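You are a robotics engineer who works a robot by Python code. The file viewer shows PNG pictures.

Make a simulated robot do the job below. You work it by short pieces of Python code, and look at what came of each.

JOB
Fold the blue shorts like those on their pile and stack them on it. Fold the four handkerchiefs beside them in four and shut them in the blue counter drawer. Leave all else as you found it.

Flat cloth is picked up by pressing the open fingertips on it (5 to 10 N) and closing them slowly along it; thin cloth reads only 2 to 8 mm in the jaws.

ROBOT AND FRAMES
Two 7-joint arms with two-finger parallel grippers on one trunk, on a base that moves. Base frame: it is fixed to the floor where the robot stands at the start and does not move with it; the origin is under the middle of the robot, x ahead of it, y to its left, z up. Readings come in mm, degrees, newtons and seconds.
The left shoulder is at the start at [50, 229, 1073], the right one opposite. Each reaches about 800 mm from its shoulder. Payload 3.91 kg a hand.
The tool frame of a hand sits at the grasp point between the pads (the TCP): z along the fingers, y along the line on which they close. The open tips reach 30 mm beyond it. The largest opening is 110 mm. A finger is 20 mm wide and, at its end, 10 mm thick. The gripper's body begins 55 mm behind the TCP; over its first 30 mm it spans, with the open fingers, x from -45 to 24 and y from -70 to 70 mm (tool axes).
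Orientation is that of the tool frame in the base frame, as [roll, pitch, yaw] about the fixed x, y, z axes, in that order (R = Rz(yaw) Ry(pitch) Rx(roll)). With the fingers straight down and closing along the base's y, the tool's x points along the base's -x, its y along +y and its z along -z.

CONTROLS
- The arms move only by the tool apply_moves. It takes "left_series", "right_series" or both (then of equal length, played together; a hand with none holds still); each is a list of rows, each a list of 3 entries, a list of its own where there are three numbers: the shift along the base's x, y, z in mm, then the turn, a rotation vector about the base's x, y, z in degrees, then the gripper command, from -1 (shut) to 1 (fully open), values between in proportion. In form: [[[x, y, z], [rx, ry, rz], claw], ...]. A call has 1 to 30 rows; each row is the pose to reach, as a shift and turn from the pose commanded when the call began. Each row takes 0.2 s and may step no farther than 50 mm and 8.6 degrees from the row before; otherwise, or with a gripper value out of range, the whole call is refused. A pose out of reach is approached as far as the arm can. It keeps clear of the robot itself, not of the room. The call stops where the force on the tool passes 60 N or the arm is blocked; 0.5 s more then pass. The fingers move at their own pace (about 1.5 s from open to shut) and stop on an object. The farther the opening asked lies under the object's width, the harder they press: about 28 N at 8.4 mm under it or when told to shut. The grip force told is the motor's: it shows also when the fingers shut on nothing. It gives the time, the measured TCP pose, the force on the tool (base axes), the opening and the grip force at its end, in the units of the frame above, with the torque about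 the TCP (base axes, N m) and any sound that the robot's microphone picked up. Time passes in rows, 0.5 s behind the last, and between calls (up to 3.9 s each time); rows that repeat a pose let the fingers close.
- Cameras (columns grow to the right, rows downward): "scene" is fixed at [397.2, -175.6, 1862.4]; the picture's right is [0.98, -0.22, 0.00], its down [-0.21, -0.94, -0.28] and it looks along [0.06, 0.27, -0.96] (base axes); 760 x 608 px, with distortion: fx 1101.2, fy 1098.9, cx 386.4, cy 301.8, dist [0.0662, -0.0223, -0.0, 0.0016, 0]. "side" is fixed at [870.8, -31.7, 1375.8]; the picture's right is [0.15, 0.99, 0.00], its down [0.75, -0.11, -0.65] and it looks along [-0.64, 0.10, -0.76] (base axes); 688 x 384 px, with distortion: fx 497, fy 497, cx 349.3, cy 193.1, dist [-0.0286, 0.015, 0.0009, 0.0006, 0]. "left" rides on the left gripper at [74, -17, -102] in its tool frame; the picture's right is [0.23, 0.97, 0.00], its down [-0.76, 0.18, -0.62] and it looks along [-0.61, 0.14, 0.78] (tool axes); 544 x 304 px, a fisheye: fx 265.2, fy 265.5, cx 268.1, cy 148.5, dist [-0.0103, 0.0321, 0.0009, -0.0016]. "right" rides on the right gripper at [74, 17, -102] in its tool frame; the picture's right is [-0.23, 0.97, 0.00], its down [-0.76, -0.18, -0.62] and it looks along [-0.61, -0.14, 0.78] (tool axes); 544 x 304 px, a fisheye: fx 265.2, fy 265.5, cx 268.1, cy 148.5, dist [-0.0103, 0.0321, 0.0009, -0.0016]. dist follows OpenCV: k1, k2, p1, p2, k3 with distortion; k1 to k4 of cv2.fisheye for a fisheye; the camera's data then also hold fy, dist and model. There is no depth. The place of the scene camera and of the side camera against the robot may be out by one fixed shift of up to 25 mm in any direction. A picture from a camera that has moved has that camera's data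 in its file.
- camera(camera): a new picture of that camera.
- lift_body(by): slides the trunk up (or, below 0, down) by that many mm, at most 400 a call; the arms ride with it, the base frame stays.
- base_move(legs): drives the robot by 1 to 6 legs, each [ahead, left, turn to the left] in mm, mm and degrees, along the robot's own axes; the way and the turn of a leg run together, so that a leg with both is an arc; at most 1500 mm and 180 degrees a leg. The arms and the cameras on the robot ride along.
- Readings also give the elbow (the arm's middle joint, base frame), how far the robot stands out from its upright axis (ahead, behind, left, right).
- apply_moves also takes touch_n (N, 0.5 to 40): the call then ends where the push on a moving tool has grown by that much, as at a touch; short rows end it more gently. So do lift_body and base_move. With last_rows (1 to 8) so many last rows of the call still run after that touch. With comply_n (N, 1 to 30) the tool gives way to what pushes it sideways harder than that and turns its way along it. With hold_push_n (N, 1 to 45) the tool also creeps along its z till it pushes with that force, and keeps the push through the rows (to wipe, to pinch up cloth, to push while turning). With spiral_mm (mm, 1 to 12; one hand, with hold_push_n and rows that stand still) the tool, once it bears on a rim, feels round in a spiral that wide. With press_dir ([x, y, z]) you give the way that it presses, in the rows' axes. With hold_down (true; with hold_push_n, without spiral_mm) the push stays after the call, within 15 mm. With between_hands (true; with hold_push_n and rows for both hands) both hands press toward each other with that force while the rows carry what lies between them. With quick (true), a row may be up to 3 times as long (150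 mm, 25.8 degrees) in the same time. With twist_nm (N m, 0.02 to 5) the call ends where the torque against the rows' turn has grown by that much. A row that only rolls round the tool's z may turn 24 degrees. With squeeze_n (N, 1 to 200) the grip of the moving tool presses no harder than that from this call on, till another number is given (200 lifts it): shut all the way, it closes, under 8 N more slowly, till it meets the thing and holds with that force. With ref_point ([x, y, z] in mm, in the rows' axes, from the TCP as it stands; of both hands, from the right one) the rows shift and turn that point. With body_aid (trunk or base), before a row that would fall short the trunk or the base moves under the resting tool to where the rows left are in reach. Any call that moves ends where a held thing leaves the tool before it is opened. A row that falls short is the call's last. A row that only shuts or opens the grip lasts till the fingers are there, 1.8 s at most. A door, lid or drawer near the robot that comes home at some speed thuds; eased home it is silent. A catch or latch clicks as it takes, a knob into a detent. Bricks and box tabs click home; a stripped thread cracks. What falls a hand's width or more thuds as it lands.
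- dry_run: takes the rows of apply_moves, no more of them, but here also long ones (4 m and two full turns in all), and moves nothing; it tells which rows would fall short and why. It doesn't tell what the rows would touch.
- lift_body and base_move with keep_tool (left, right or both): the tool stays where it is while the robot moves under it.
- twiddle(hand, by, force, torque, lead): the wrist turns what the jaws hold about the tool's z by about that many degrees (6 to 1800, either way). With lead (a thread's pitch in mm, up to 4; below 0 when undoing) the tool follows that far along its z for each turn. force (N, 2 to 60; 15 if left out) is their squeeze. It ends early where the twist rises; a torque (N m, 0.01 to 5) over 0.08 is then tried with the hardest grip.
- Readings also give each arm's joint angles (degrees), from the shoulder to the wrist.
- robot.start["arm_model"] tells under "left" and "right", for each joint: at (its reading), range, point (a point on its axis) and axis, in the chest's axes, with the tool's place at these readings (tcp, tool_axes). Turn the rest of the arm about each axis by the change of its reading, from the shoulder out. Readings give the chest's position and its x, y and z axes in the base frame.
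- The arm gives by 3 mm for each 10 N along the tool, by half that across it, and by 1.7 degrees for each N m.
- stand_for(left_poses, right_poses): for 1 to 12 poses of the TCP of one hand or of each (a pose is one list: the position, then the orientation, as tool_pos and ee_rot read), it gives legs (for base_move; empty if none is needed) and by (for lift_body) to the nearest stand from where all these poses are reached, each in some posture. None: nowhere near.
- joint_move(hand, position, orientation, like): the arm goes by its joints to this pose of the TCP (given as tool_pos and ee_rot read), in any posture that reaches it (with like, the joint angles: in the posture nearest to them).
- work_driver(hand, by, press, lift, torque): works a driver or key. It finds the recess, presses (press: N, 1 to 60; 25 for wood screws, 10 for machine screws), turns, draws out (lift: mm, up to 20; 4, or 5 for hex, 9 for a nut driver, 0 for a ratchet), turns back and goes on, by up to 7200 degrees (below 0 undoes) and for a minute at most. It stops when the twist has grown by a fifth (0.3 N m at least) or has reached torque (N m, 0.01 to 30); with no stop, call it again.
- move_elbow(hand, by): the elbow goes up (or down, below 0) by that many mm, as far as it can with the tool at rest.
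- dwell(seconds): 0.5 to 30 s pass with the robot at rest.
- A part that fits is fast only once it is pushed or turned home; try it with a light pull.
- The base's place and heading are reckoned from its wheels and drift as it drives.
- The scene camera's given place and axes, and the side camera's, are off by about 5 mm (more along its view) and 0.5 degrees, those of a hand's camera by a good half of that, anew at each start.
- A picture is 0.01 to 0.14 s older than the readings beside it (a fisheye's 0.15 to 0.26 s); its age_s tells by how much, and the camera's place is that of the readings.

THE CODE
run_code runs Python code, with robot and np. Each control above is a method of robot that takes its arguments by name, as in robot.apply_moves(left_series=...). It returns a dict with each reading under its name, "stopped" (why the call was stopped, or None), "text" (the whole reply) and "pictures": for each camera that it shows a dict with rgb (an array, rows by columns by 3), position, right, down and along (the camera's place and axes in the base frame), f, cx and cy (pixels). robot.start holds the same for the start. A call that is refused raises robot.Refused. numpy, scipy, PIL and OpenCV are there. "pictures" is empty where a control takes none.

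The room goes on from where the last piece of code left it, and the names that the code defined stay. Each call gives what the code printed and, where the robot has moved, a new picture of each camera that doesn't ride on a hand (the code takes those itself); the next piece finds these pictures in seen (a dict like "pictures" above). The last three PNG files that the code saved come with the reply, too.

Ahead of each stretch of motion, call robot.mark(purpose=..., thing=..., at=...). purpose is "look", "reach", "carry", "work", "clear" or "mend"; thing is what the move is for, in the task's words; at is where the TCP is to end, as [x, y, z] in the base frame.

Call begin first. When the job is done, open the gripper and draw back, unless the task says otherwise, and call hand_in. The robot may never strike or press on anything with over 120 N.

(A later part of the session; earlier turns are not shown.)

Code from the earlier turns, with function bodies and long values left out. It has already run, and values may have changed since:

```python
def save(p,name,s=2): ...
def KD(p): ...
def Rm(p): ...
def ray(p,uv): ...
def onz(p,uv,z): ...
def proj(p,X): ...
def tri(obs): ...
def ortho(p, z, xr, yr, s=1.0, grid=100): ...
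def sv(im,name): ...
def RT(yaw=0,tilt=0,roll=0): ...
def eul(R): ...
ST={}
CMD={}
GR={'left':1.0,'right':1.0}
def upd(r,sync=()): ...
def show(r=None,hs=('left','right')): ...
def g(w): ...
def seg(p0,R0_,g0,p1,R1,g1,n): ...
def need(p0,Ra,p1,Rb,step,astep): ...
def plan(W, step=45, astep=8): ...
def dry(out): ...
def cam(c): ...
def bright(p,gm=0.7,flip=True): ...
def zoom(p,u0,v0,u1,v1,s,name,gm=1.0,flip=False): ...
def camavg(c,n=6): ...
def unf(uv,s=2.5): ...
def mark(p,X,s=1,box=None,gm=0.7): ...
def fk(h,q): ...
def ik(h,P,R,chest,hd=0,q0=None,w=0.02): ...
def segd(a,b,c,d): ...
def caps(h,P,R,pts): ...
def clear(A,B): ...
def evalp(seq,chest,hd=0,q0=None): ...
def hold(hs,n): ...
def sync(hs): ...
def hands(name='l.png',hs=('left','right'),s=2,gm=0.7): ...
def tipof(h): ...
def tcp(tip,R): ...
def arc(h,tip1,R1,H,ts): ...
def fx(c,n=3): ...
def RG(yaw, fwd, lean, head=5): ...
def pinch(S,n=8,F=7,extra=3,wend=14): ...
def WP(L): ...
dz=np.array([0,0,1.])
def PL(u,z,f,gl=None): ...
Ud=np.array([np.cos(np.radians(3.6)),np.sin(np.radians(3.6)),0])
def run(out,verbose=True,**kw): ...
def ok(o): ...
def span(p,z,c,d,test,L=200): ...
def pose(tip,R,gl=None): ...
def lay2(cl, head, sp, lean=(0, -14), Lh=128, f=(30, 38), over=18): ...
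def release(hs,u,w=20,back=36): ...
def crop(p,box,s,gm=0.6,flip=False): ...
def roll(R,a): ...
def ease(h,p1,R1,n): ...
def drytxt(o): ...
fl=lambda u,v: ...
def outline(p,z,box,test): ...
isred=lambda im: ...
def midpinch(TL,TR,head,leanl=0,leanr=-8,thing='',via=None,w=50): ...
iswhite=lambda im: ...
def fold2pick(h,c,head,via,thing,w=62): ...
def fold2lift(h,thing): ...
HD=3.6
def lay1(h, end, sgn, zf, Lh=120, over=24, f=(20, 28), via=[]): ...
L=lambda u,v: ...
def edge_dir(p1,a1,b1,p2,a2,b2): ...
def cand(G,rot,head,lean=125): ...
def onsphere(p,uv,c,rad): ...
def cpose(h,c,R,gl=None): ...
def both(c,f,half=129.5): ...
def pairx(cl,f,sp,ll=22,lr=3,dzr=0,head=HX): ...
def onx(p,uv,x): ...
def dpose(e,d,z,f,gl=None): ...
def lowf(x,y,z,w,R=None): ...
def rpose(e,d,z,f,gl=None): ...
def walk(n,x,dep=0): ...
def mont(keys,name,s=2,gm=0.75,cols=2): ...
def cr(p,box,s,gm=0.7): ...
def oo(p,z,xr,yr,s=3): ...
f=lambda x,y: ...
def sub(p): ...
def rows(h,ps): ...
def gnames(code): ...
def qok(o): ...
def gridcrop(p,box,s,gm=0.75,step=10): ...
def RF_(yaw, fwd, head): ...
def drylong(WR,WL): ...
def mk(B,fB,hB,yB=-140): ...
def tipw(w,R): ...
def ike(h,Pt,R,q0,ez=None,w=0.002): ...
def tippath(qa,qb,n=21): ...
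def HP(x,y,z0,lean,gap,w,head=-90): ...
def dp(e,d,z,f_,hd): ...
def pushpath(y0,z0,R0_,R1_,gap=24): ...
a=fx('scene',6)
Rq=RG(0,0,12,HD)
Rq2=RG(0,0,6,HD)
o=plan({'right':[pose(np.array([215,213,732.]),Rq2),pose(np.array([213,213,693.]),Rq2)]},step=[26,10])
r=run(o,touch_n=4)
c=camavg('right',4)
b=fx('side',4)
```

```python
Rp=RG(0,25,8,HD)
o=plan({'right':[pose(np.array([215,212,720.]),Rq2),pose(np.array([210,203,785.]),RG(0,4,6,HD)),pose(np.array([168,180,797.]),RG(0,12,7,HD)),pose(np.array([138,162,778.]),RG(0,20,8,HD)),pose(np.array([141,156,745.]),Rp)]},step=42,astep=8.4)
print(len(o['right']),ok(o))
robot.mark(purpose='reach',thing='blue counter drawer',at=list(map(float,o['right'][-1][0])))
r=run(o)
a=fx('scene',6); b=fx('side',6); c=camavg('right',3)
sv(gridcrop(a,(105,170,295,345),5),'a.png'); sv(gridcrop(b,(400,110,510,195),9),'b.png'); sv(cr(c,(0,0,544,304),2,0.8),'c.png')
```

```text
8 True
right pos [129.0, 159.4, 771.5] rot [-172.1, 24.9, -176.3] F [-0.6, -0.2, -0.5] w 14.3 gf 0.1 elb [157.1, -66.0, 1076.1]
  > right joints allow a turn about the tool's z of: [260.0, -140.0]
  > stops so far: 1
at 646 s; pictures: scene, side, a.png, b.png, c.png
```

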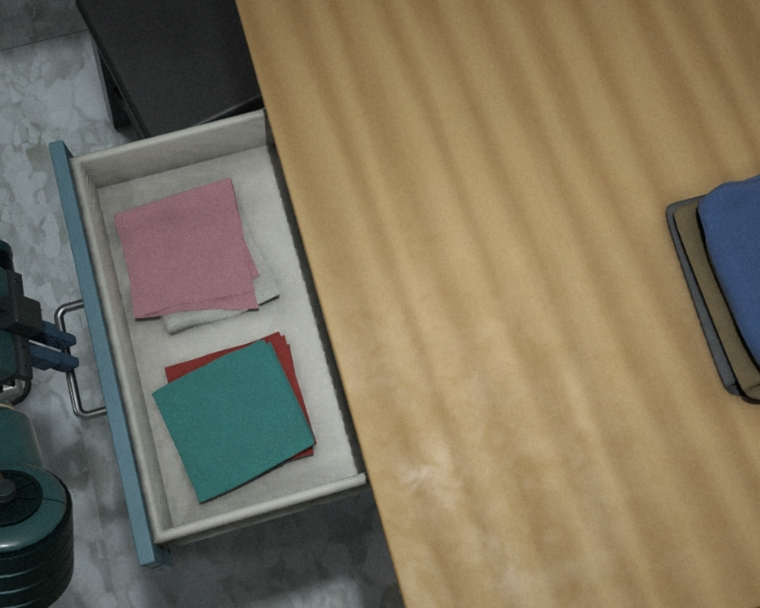

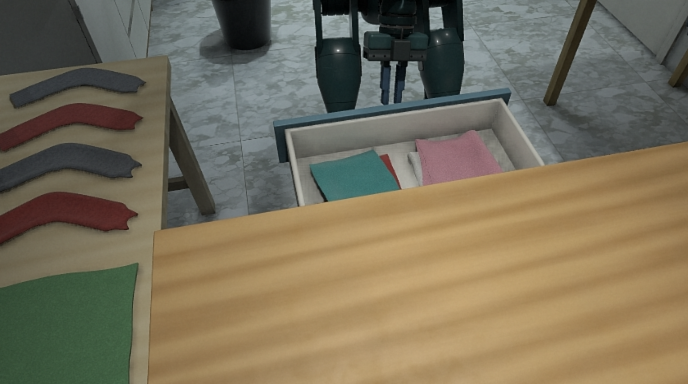

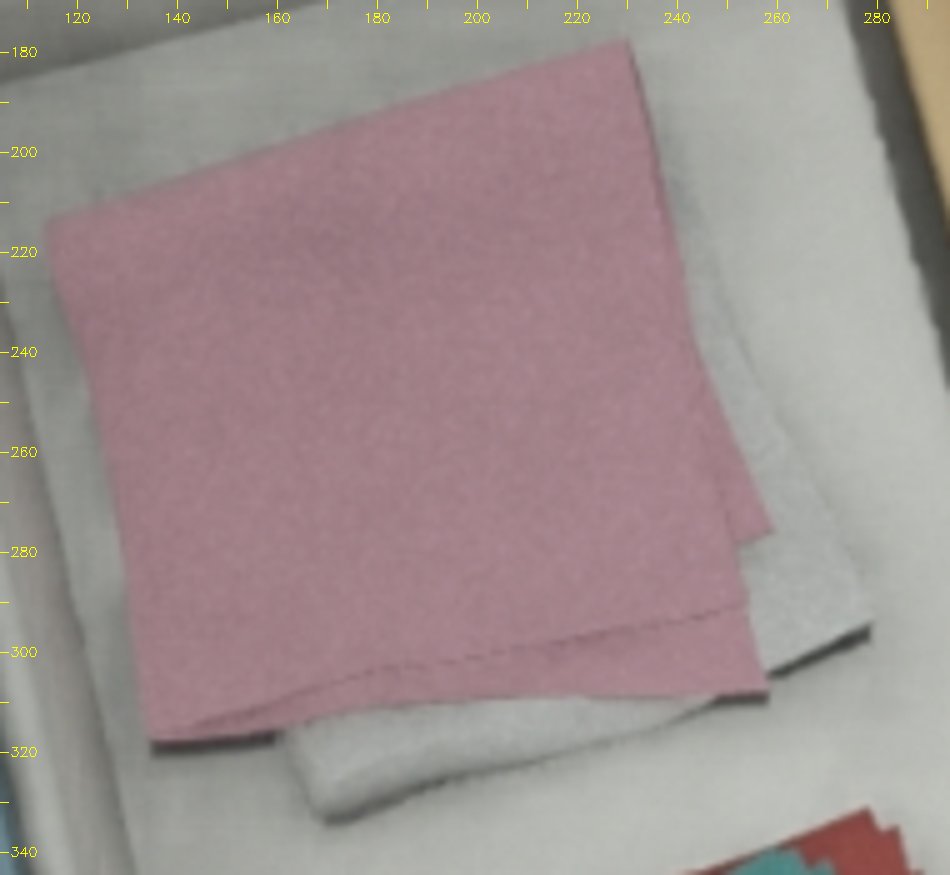

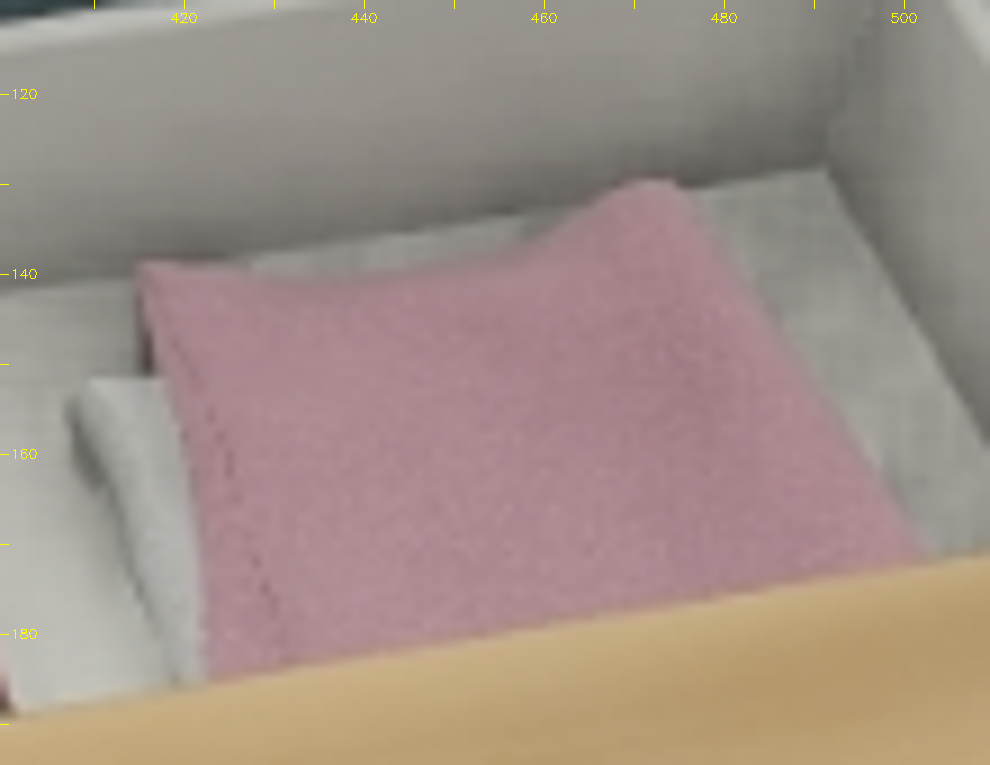

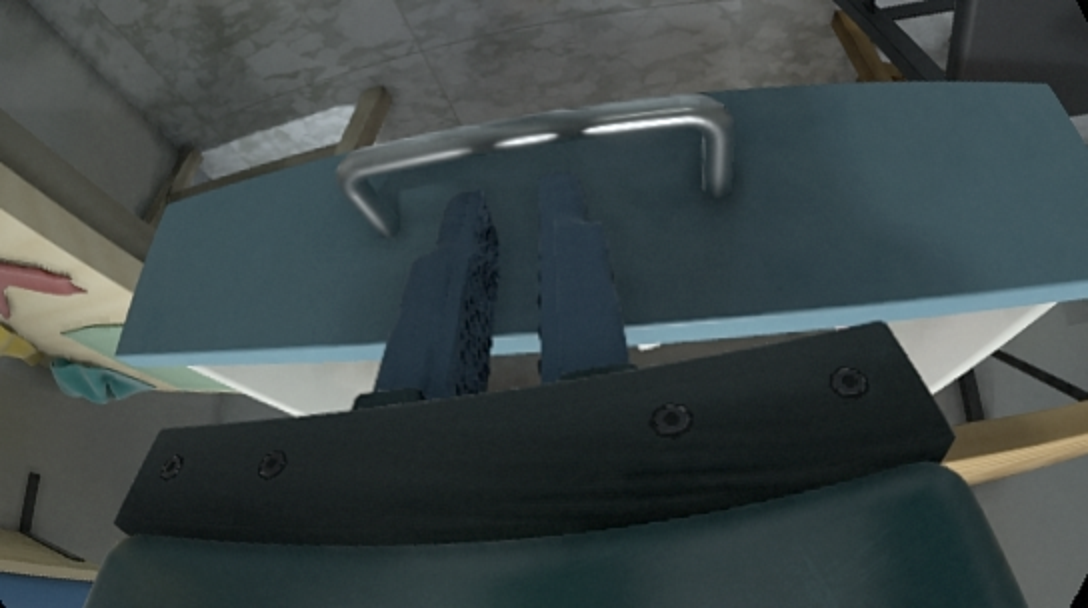

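```python
t0=tipof('right')
ss=np.cumsum([8,8,10,14,18,22,24,24,22,20,17,14,11,8,6]); print(ss)
o={'right':[(tcp(t0+Ud*s,Rp),Rp,GR['right']) for s in ss]}
print(ok(o))
robot.mark(purpose='work',thing='blue counter drawer',at=list(map(float,tcp(t0+Ud*251,Rp))))
r=run(o)
if not r.get('bad'):
    t1=tipof('right')
    o={'right':[(tcp(t1+Ud*s,Rp),Rp,GR['right']) for s in np.arange(4,41,4)]}
    r=run(o,touch_n=8)
print(r['text'][:900]); print(np.round(tipof('right'),1))
a=fx('scene',4); c=camavg('right',3)
sv(cr(c,(0,0,544,304),2,0.8),'c.png')
```

```text
[  8  16  26  40  58  80 104 128 150 170 187 201 212 220 226]
True
right pos [354.1, 173.2, 771.2] rot [-172.1, 24.5, -176.3] F [-2.9, -1.6, -0.6] w 14.0 gf 0.0 elb [164.2, -42.0, 1091.1]
  > right joints allow a turn about the tool's z of: [300.0, -80.0]
  > stops so far: 1
STOPPED stopped in row 9 (right hand): the force on the tool changed by as much as was asked; the commanded pose now lies on the row's line, as far along as the tool got
right pos [380.7, 175.8, 771.6] rot [-172.2, 24.6, -176.3] F [-2.2, 0.3, 0.4] w 14.3 gf 0.0 elb [165.0, -30.1, 1085.9]
  > right joints allow a turn about the tool's z of: [300.0, -70.0]
  > heard: thud
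  > stops so far: 1
  > stopped in row 9 (right hand): the force on the tool changed by as much as was asked; the commanded pose now lies on the row's line, as far along as the tool got
clock: 651.5
left_tool_pos: [336.1, 534.3, 1016.0]
left_ee_rot: [170.1, 0.1, 54.8]
left_force: [-0.1, -0.5, 0.0]
left_moment: [0.02, -0.01, 0.02]
left_gripper_width: 31.1
left_grip_force: 0.0
left_joint angles: [110.2, 54.3, -106.5, 88.1, 102.3, -80.6, -93.1]
left_elbow: [46.0, 697.0, 1197.0]
right_tool_pos: [380.7, 175.8, 771.6]
right_ee_rot: [-172.2, 24.6, -176.3]
right_force: [-2.2, 0.3, 0.4]
right_moment: [0.02, -0.02, 0.02]
right_gripper_width: 14.3
right_grip_force: 0.0
right_joint angles: [82.8, 8.4, -117.0, 70.6, -117.2, 59.0, -103.7]
right_elbow: [165.0, -30.1, 1085.9]
right joints allow a turn about the tool's z of: [300.0, -70.0]
trunk travel left (down, up): [-354.0, 149.0]
robot x, y, heading: [-192.5, 228.4, 0.2]
stands out: [590.0, 300.0, 540.0, 330.0]
chest position: [-191.1, 227.0, 1134.2]
chest axes: [[1.0, -0.0005, 0.0002], [0.0005, 1.0, 0.0], [-0.0002, 0.0, 1.0]]
hear
[393.3 172.5 744.6]
at 652 s; pictures: scene, side, c.png
```

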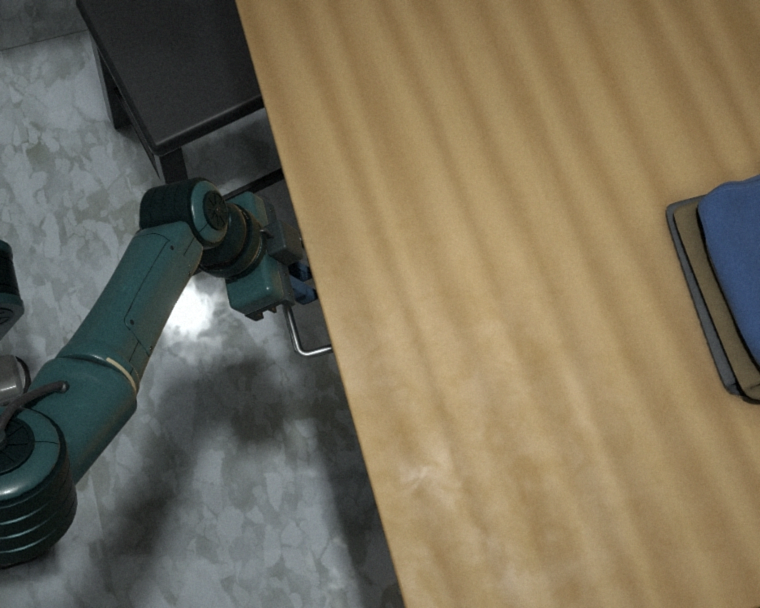

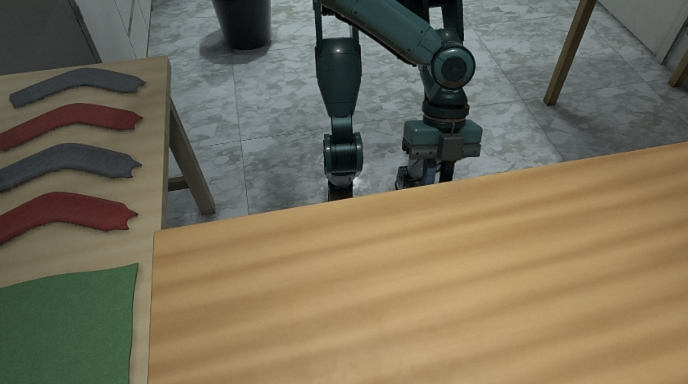

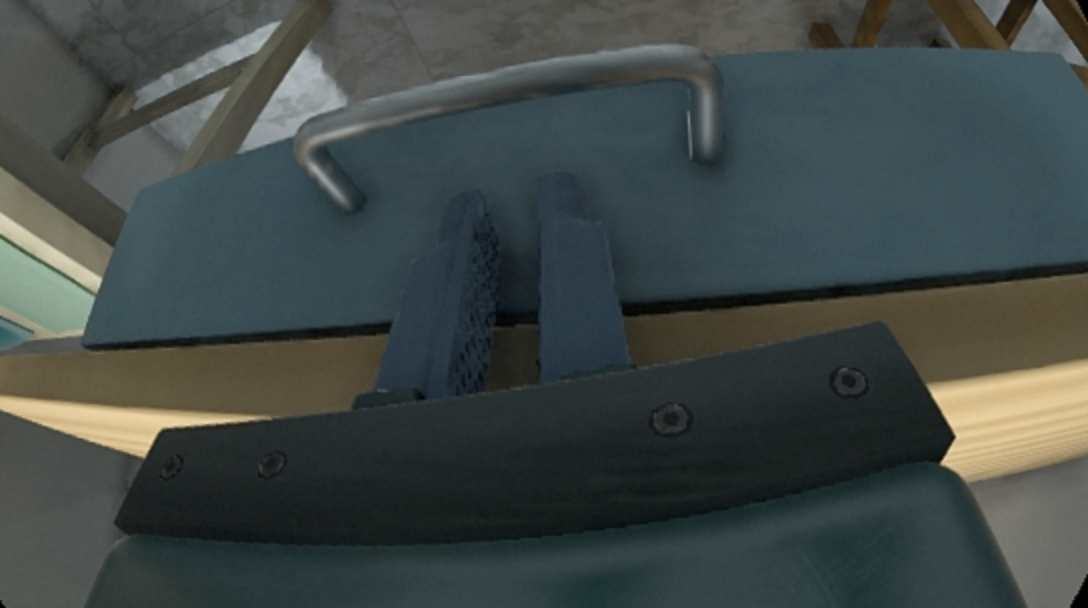

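```python
t0=tipof('right')
o=plan({'right':[pose(t0-Ud*25+dz*12,Rp,GR['right']),pose(t0-Ud*75+dz*70+np.array([0,-25,0]),RG(0,20,6,HD),0.2),pose(np.array([250,40,920.]),RG(0,12,0,HD),1.0)]},step=35)
n=len(o['right'])
o['left']=[(CMD['left'][0],CMD['left'][1],GR['left']+(1-GR['left'])*min(1,(i+1)/(n-2))) for i in range(n)]
print(n,ok(o))
robot.mark(purpose='clear',thing='blue counter drawer',at=list(map(float,o['right'][-1][0])))
r=run(o)
a=fx('scene',6); b=fx('side',6)
P=robot.start['pictures']
im=np.hstack([np.array(cr(P['scene'],(230,210,380,400),4,0.8)),np.array(cr(a,(230,210,380,400),4,0.8))]); sv(im,'a.png')
im=np.hstack([np.array(cr(P['scene'],(640,150,760,430),3,0.8)),np.array(cr(a,(640,150,760,430),3,0.8))]); sv(im,'b.png')
mont([camavg('left',3),camavg('right',3)],'c.png',2,0.8,1)
```

```text
9 True
right pos [244.3, 39.3, 950.1] rot [180.0, 12.2, -176.5] F [-0.1, 0.0, -0.2] w 109.8 gf 0.0 elb [67.1, -225.0, 1190.9]
left pos [336.4, 534.5, 1015.6] rot [170.0, 0.3, 54.8] F [-0.4, -0.3, -0.2] w 109.8 gf 0.0 elb [45.0, 696.9, 1196.1]
  > left joints allow a turn about the tool's z of: [80.0, -270.0]
  > right joints allow a turn about the tool's z of: [280.0, -50.0]
  > stops so far: 1
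 [ 351.  613. 1113.] [-0.13 -0.66 -0.74]
 [ 150.   51. 1035.] [ 0.76 -0.1  -0.64]
at 654 s; pictures: scene, side, a.png, b.png, c.png
```

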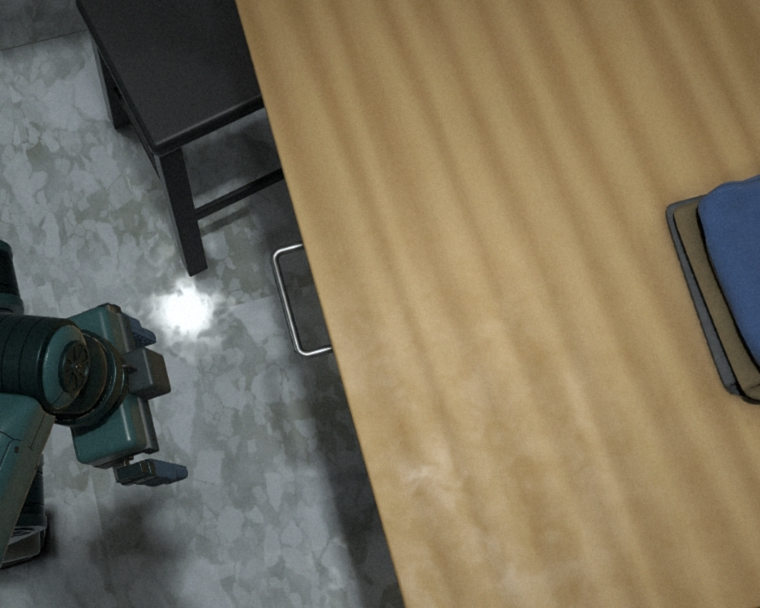

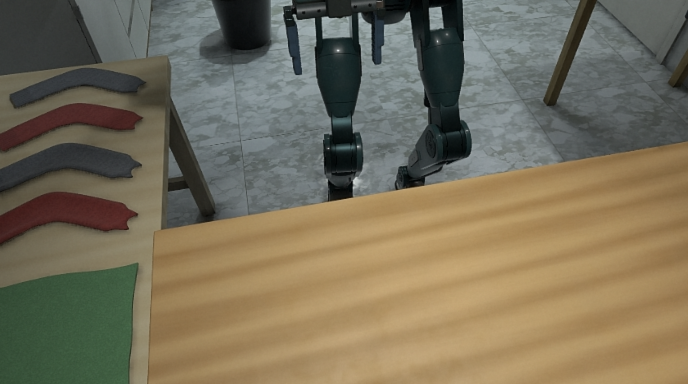

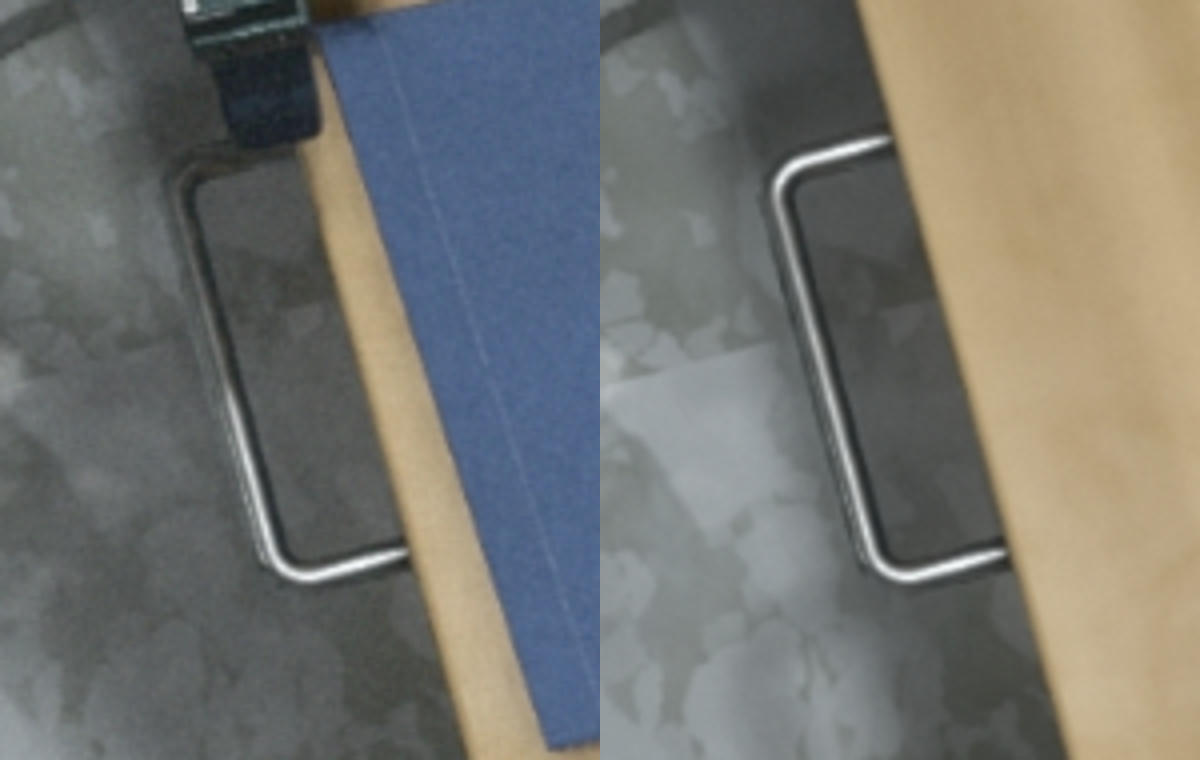

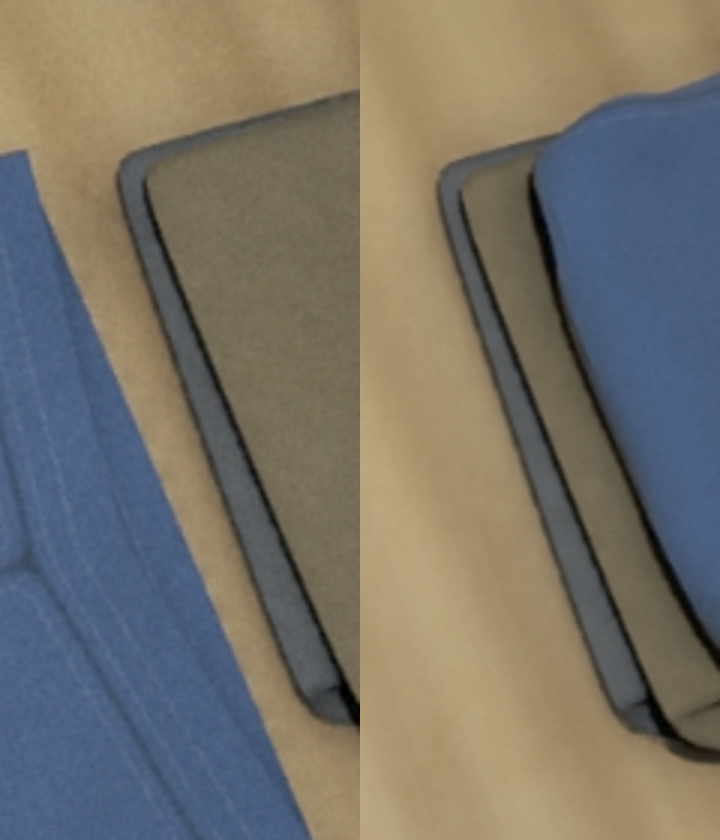

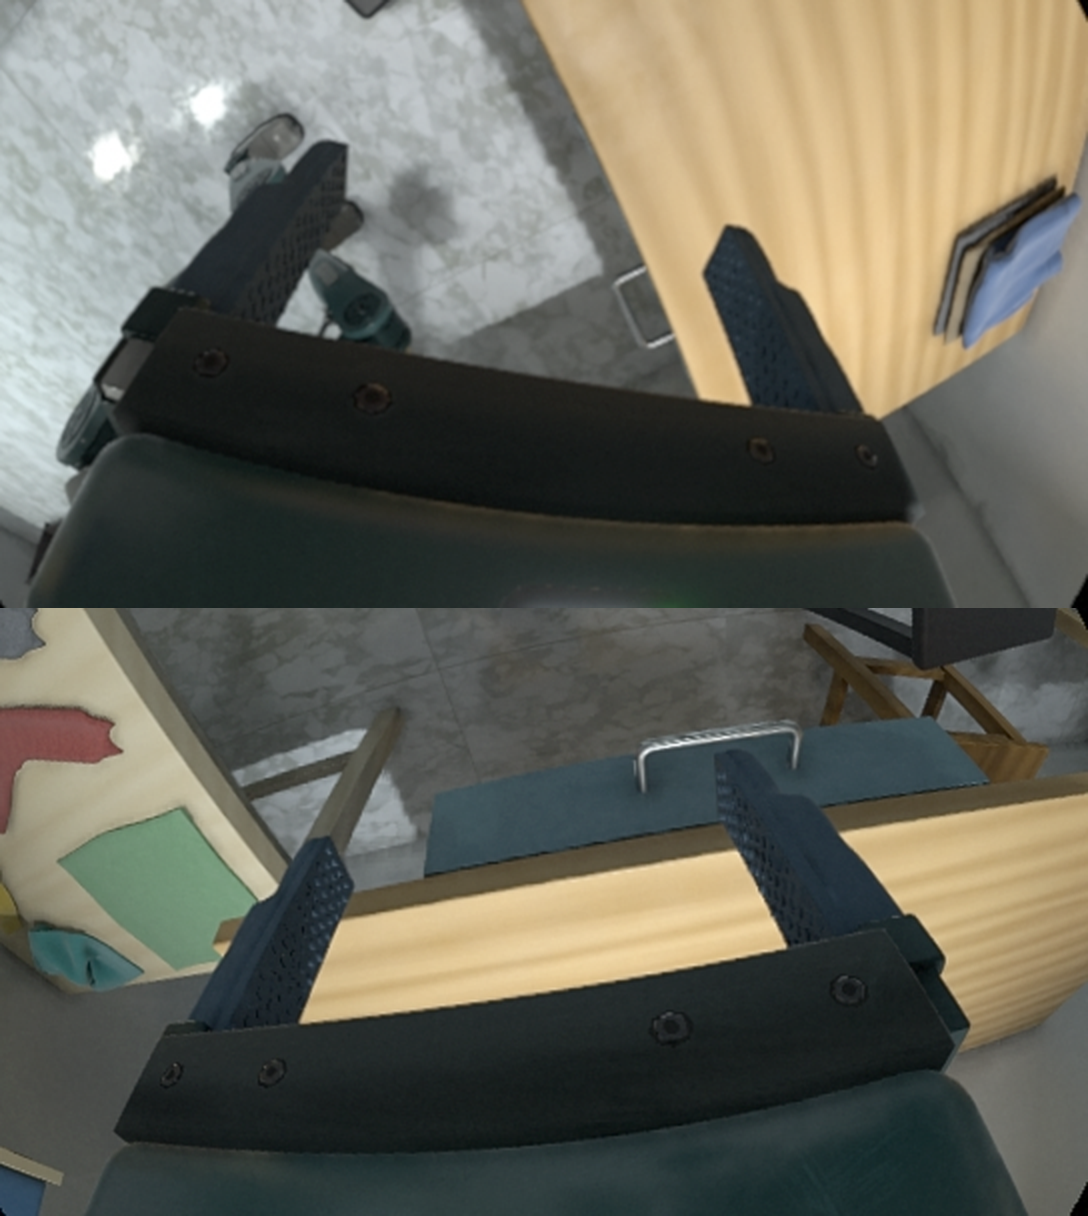

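Request:
hand_in()

```text
Handed in.
```

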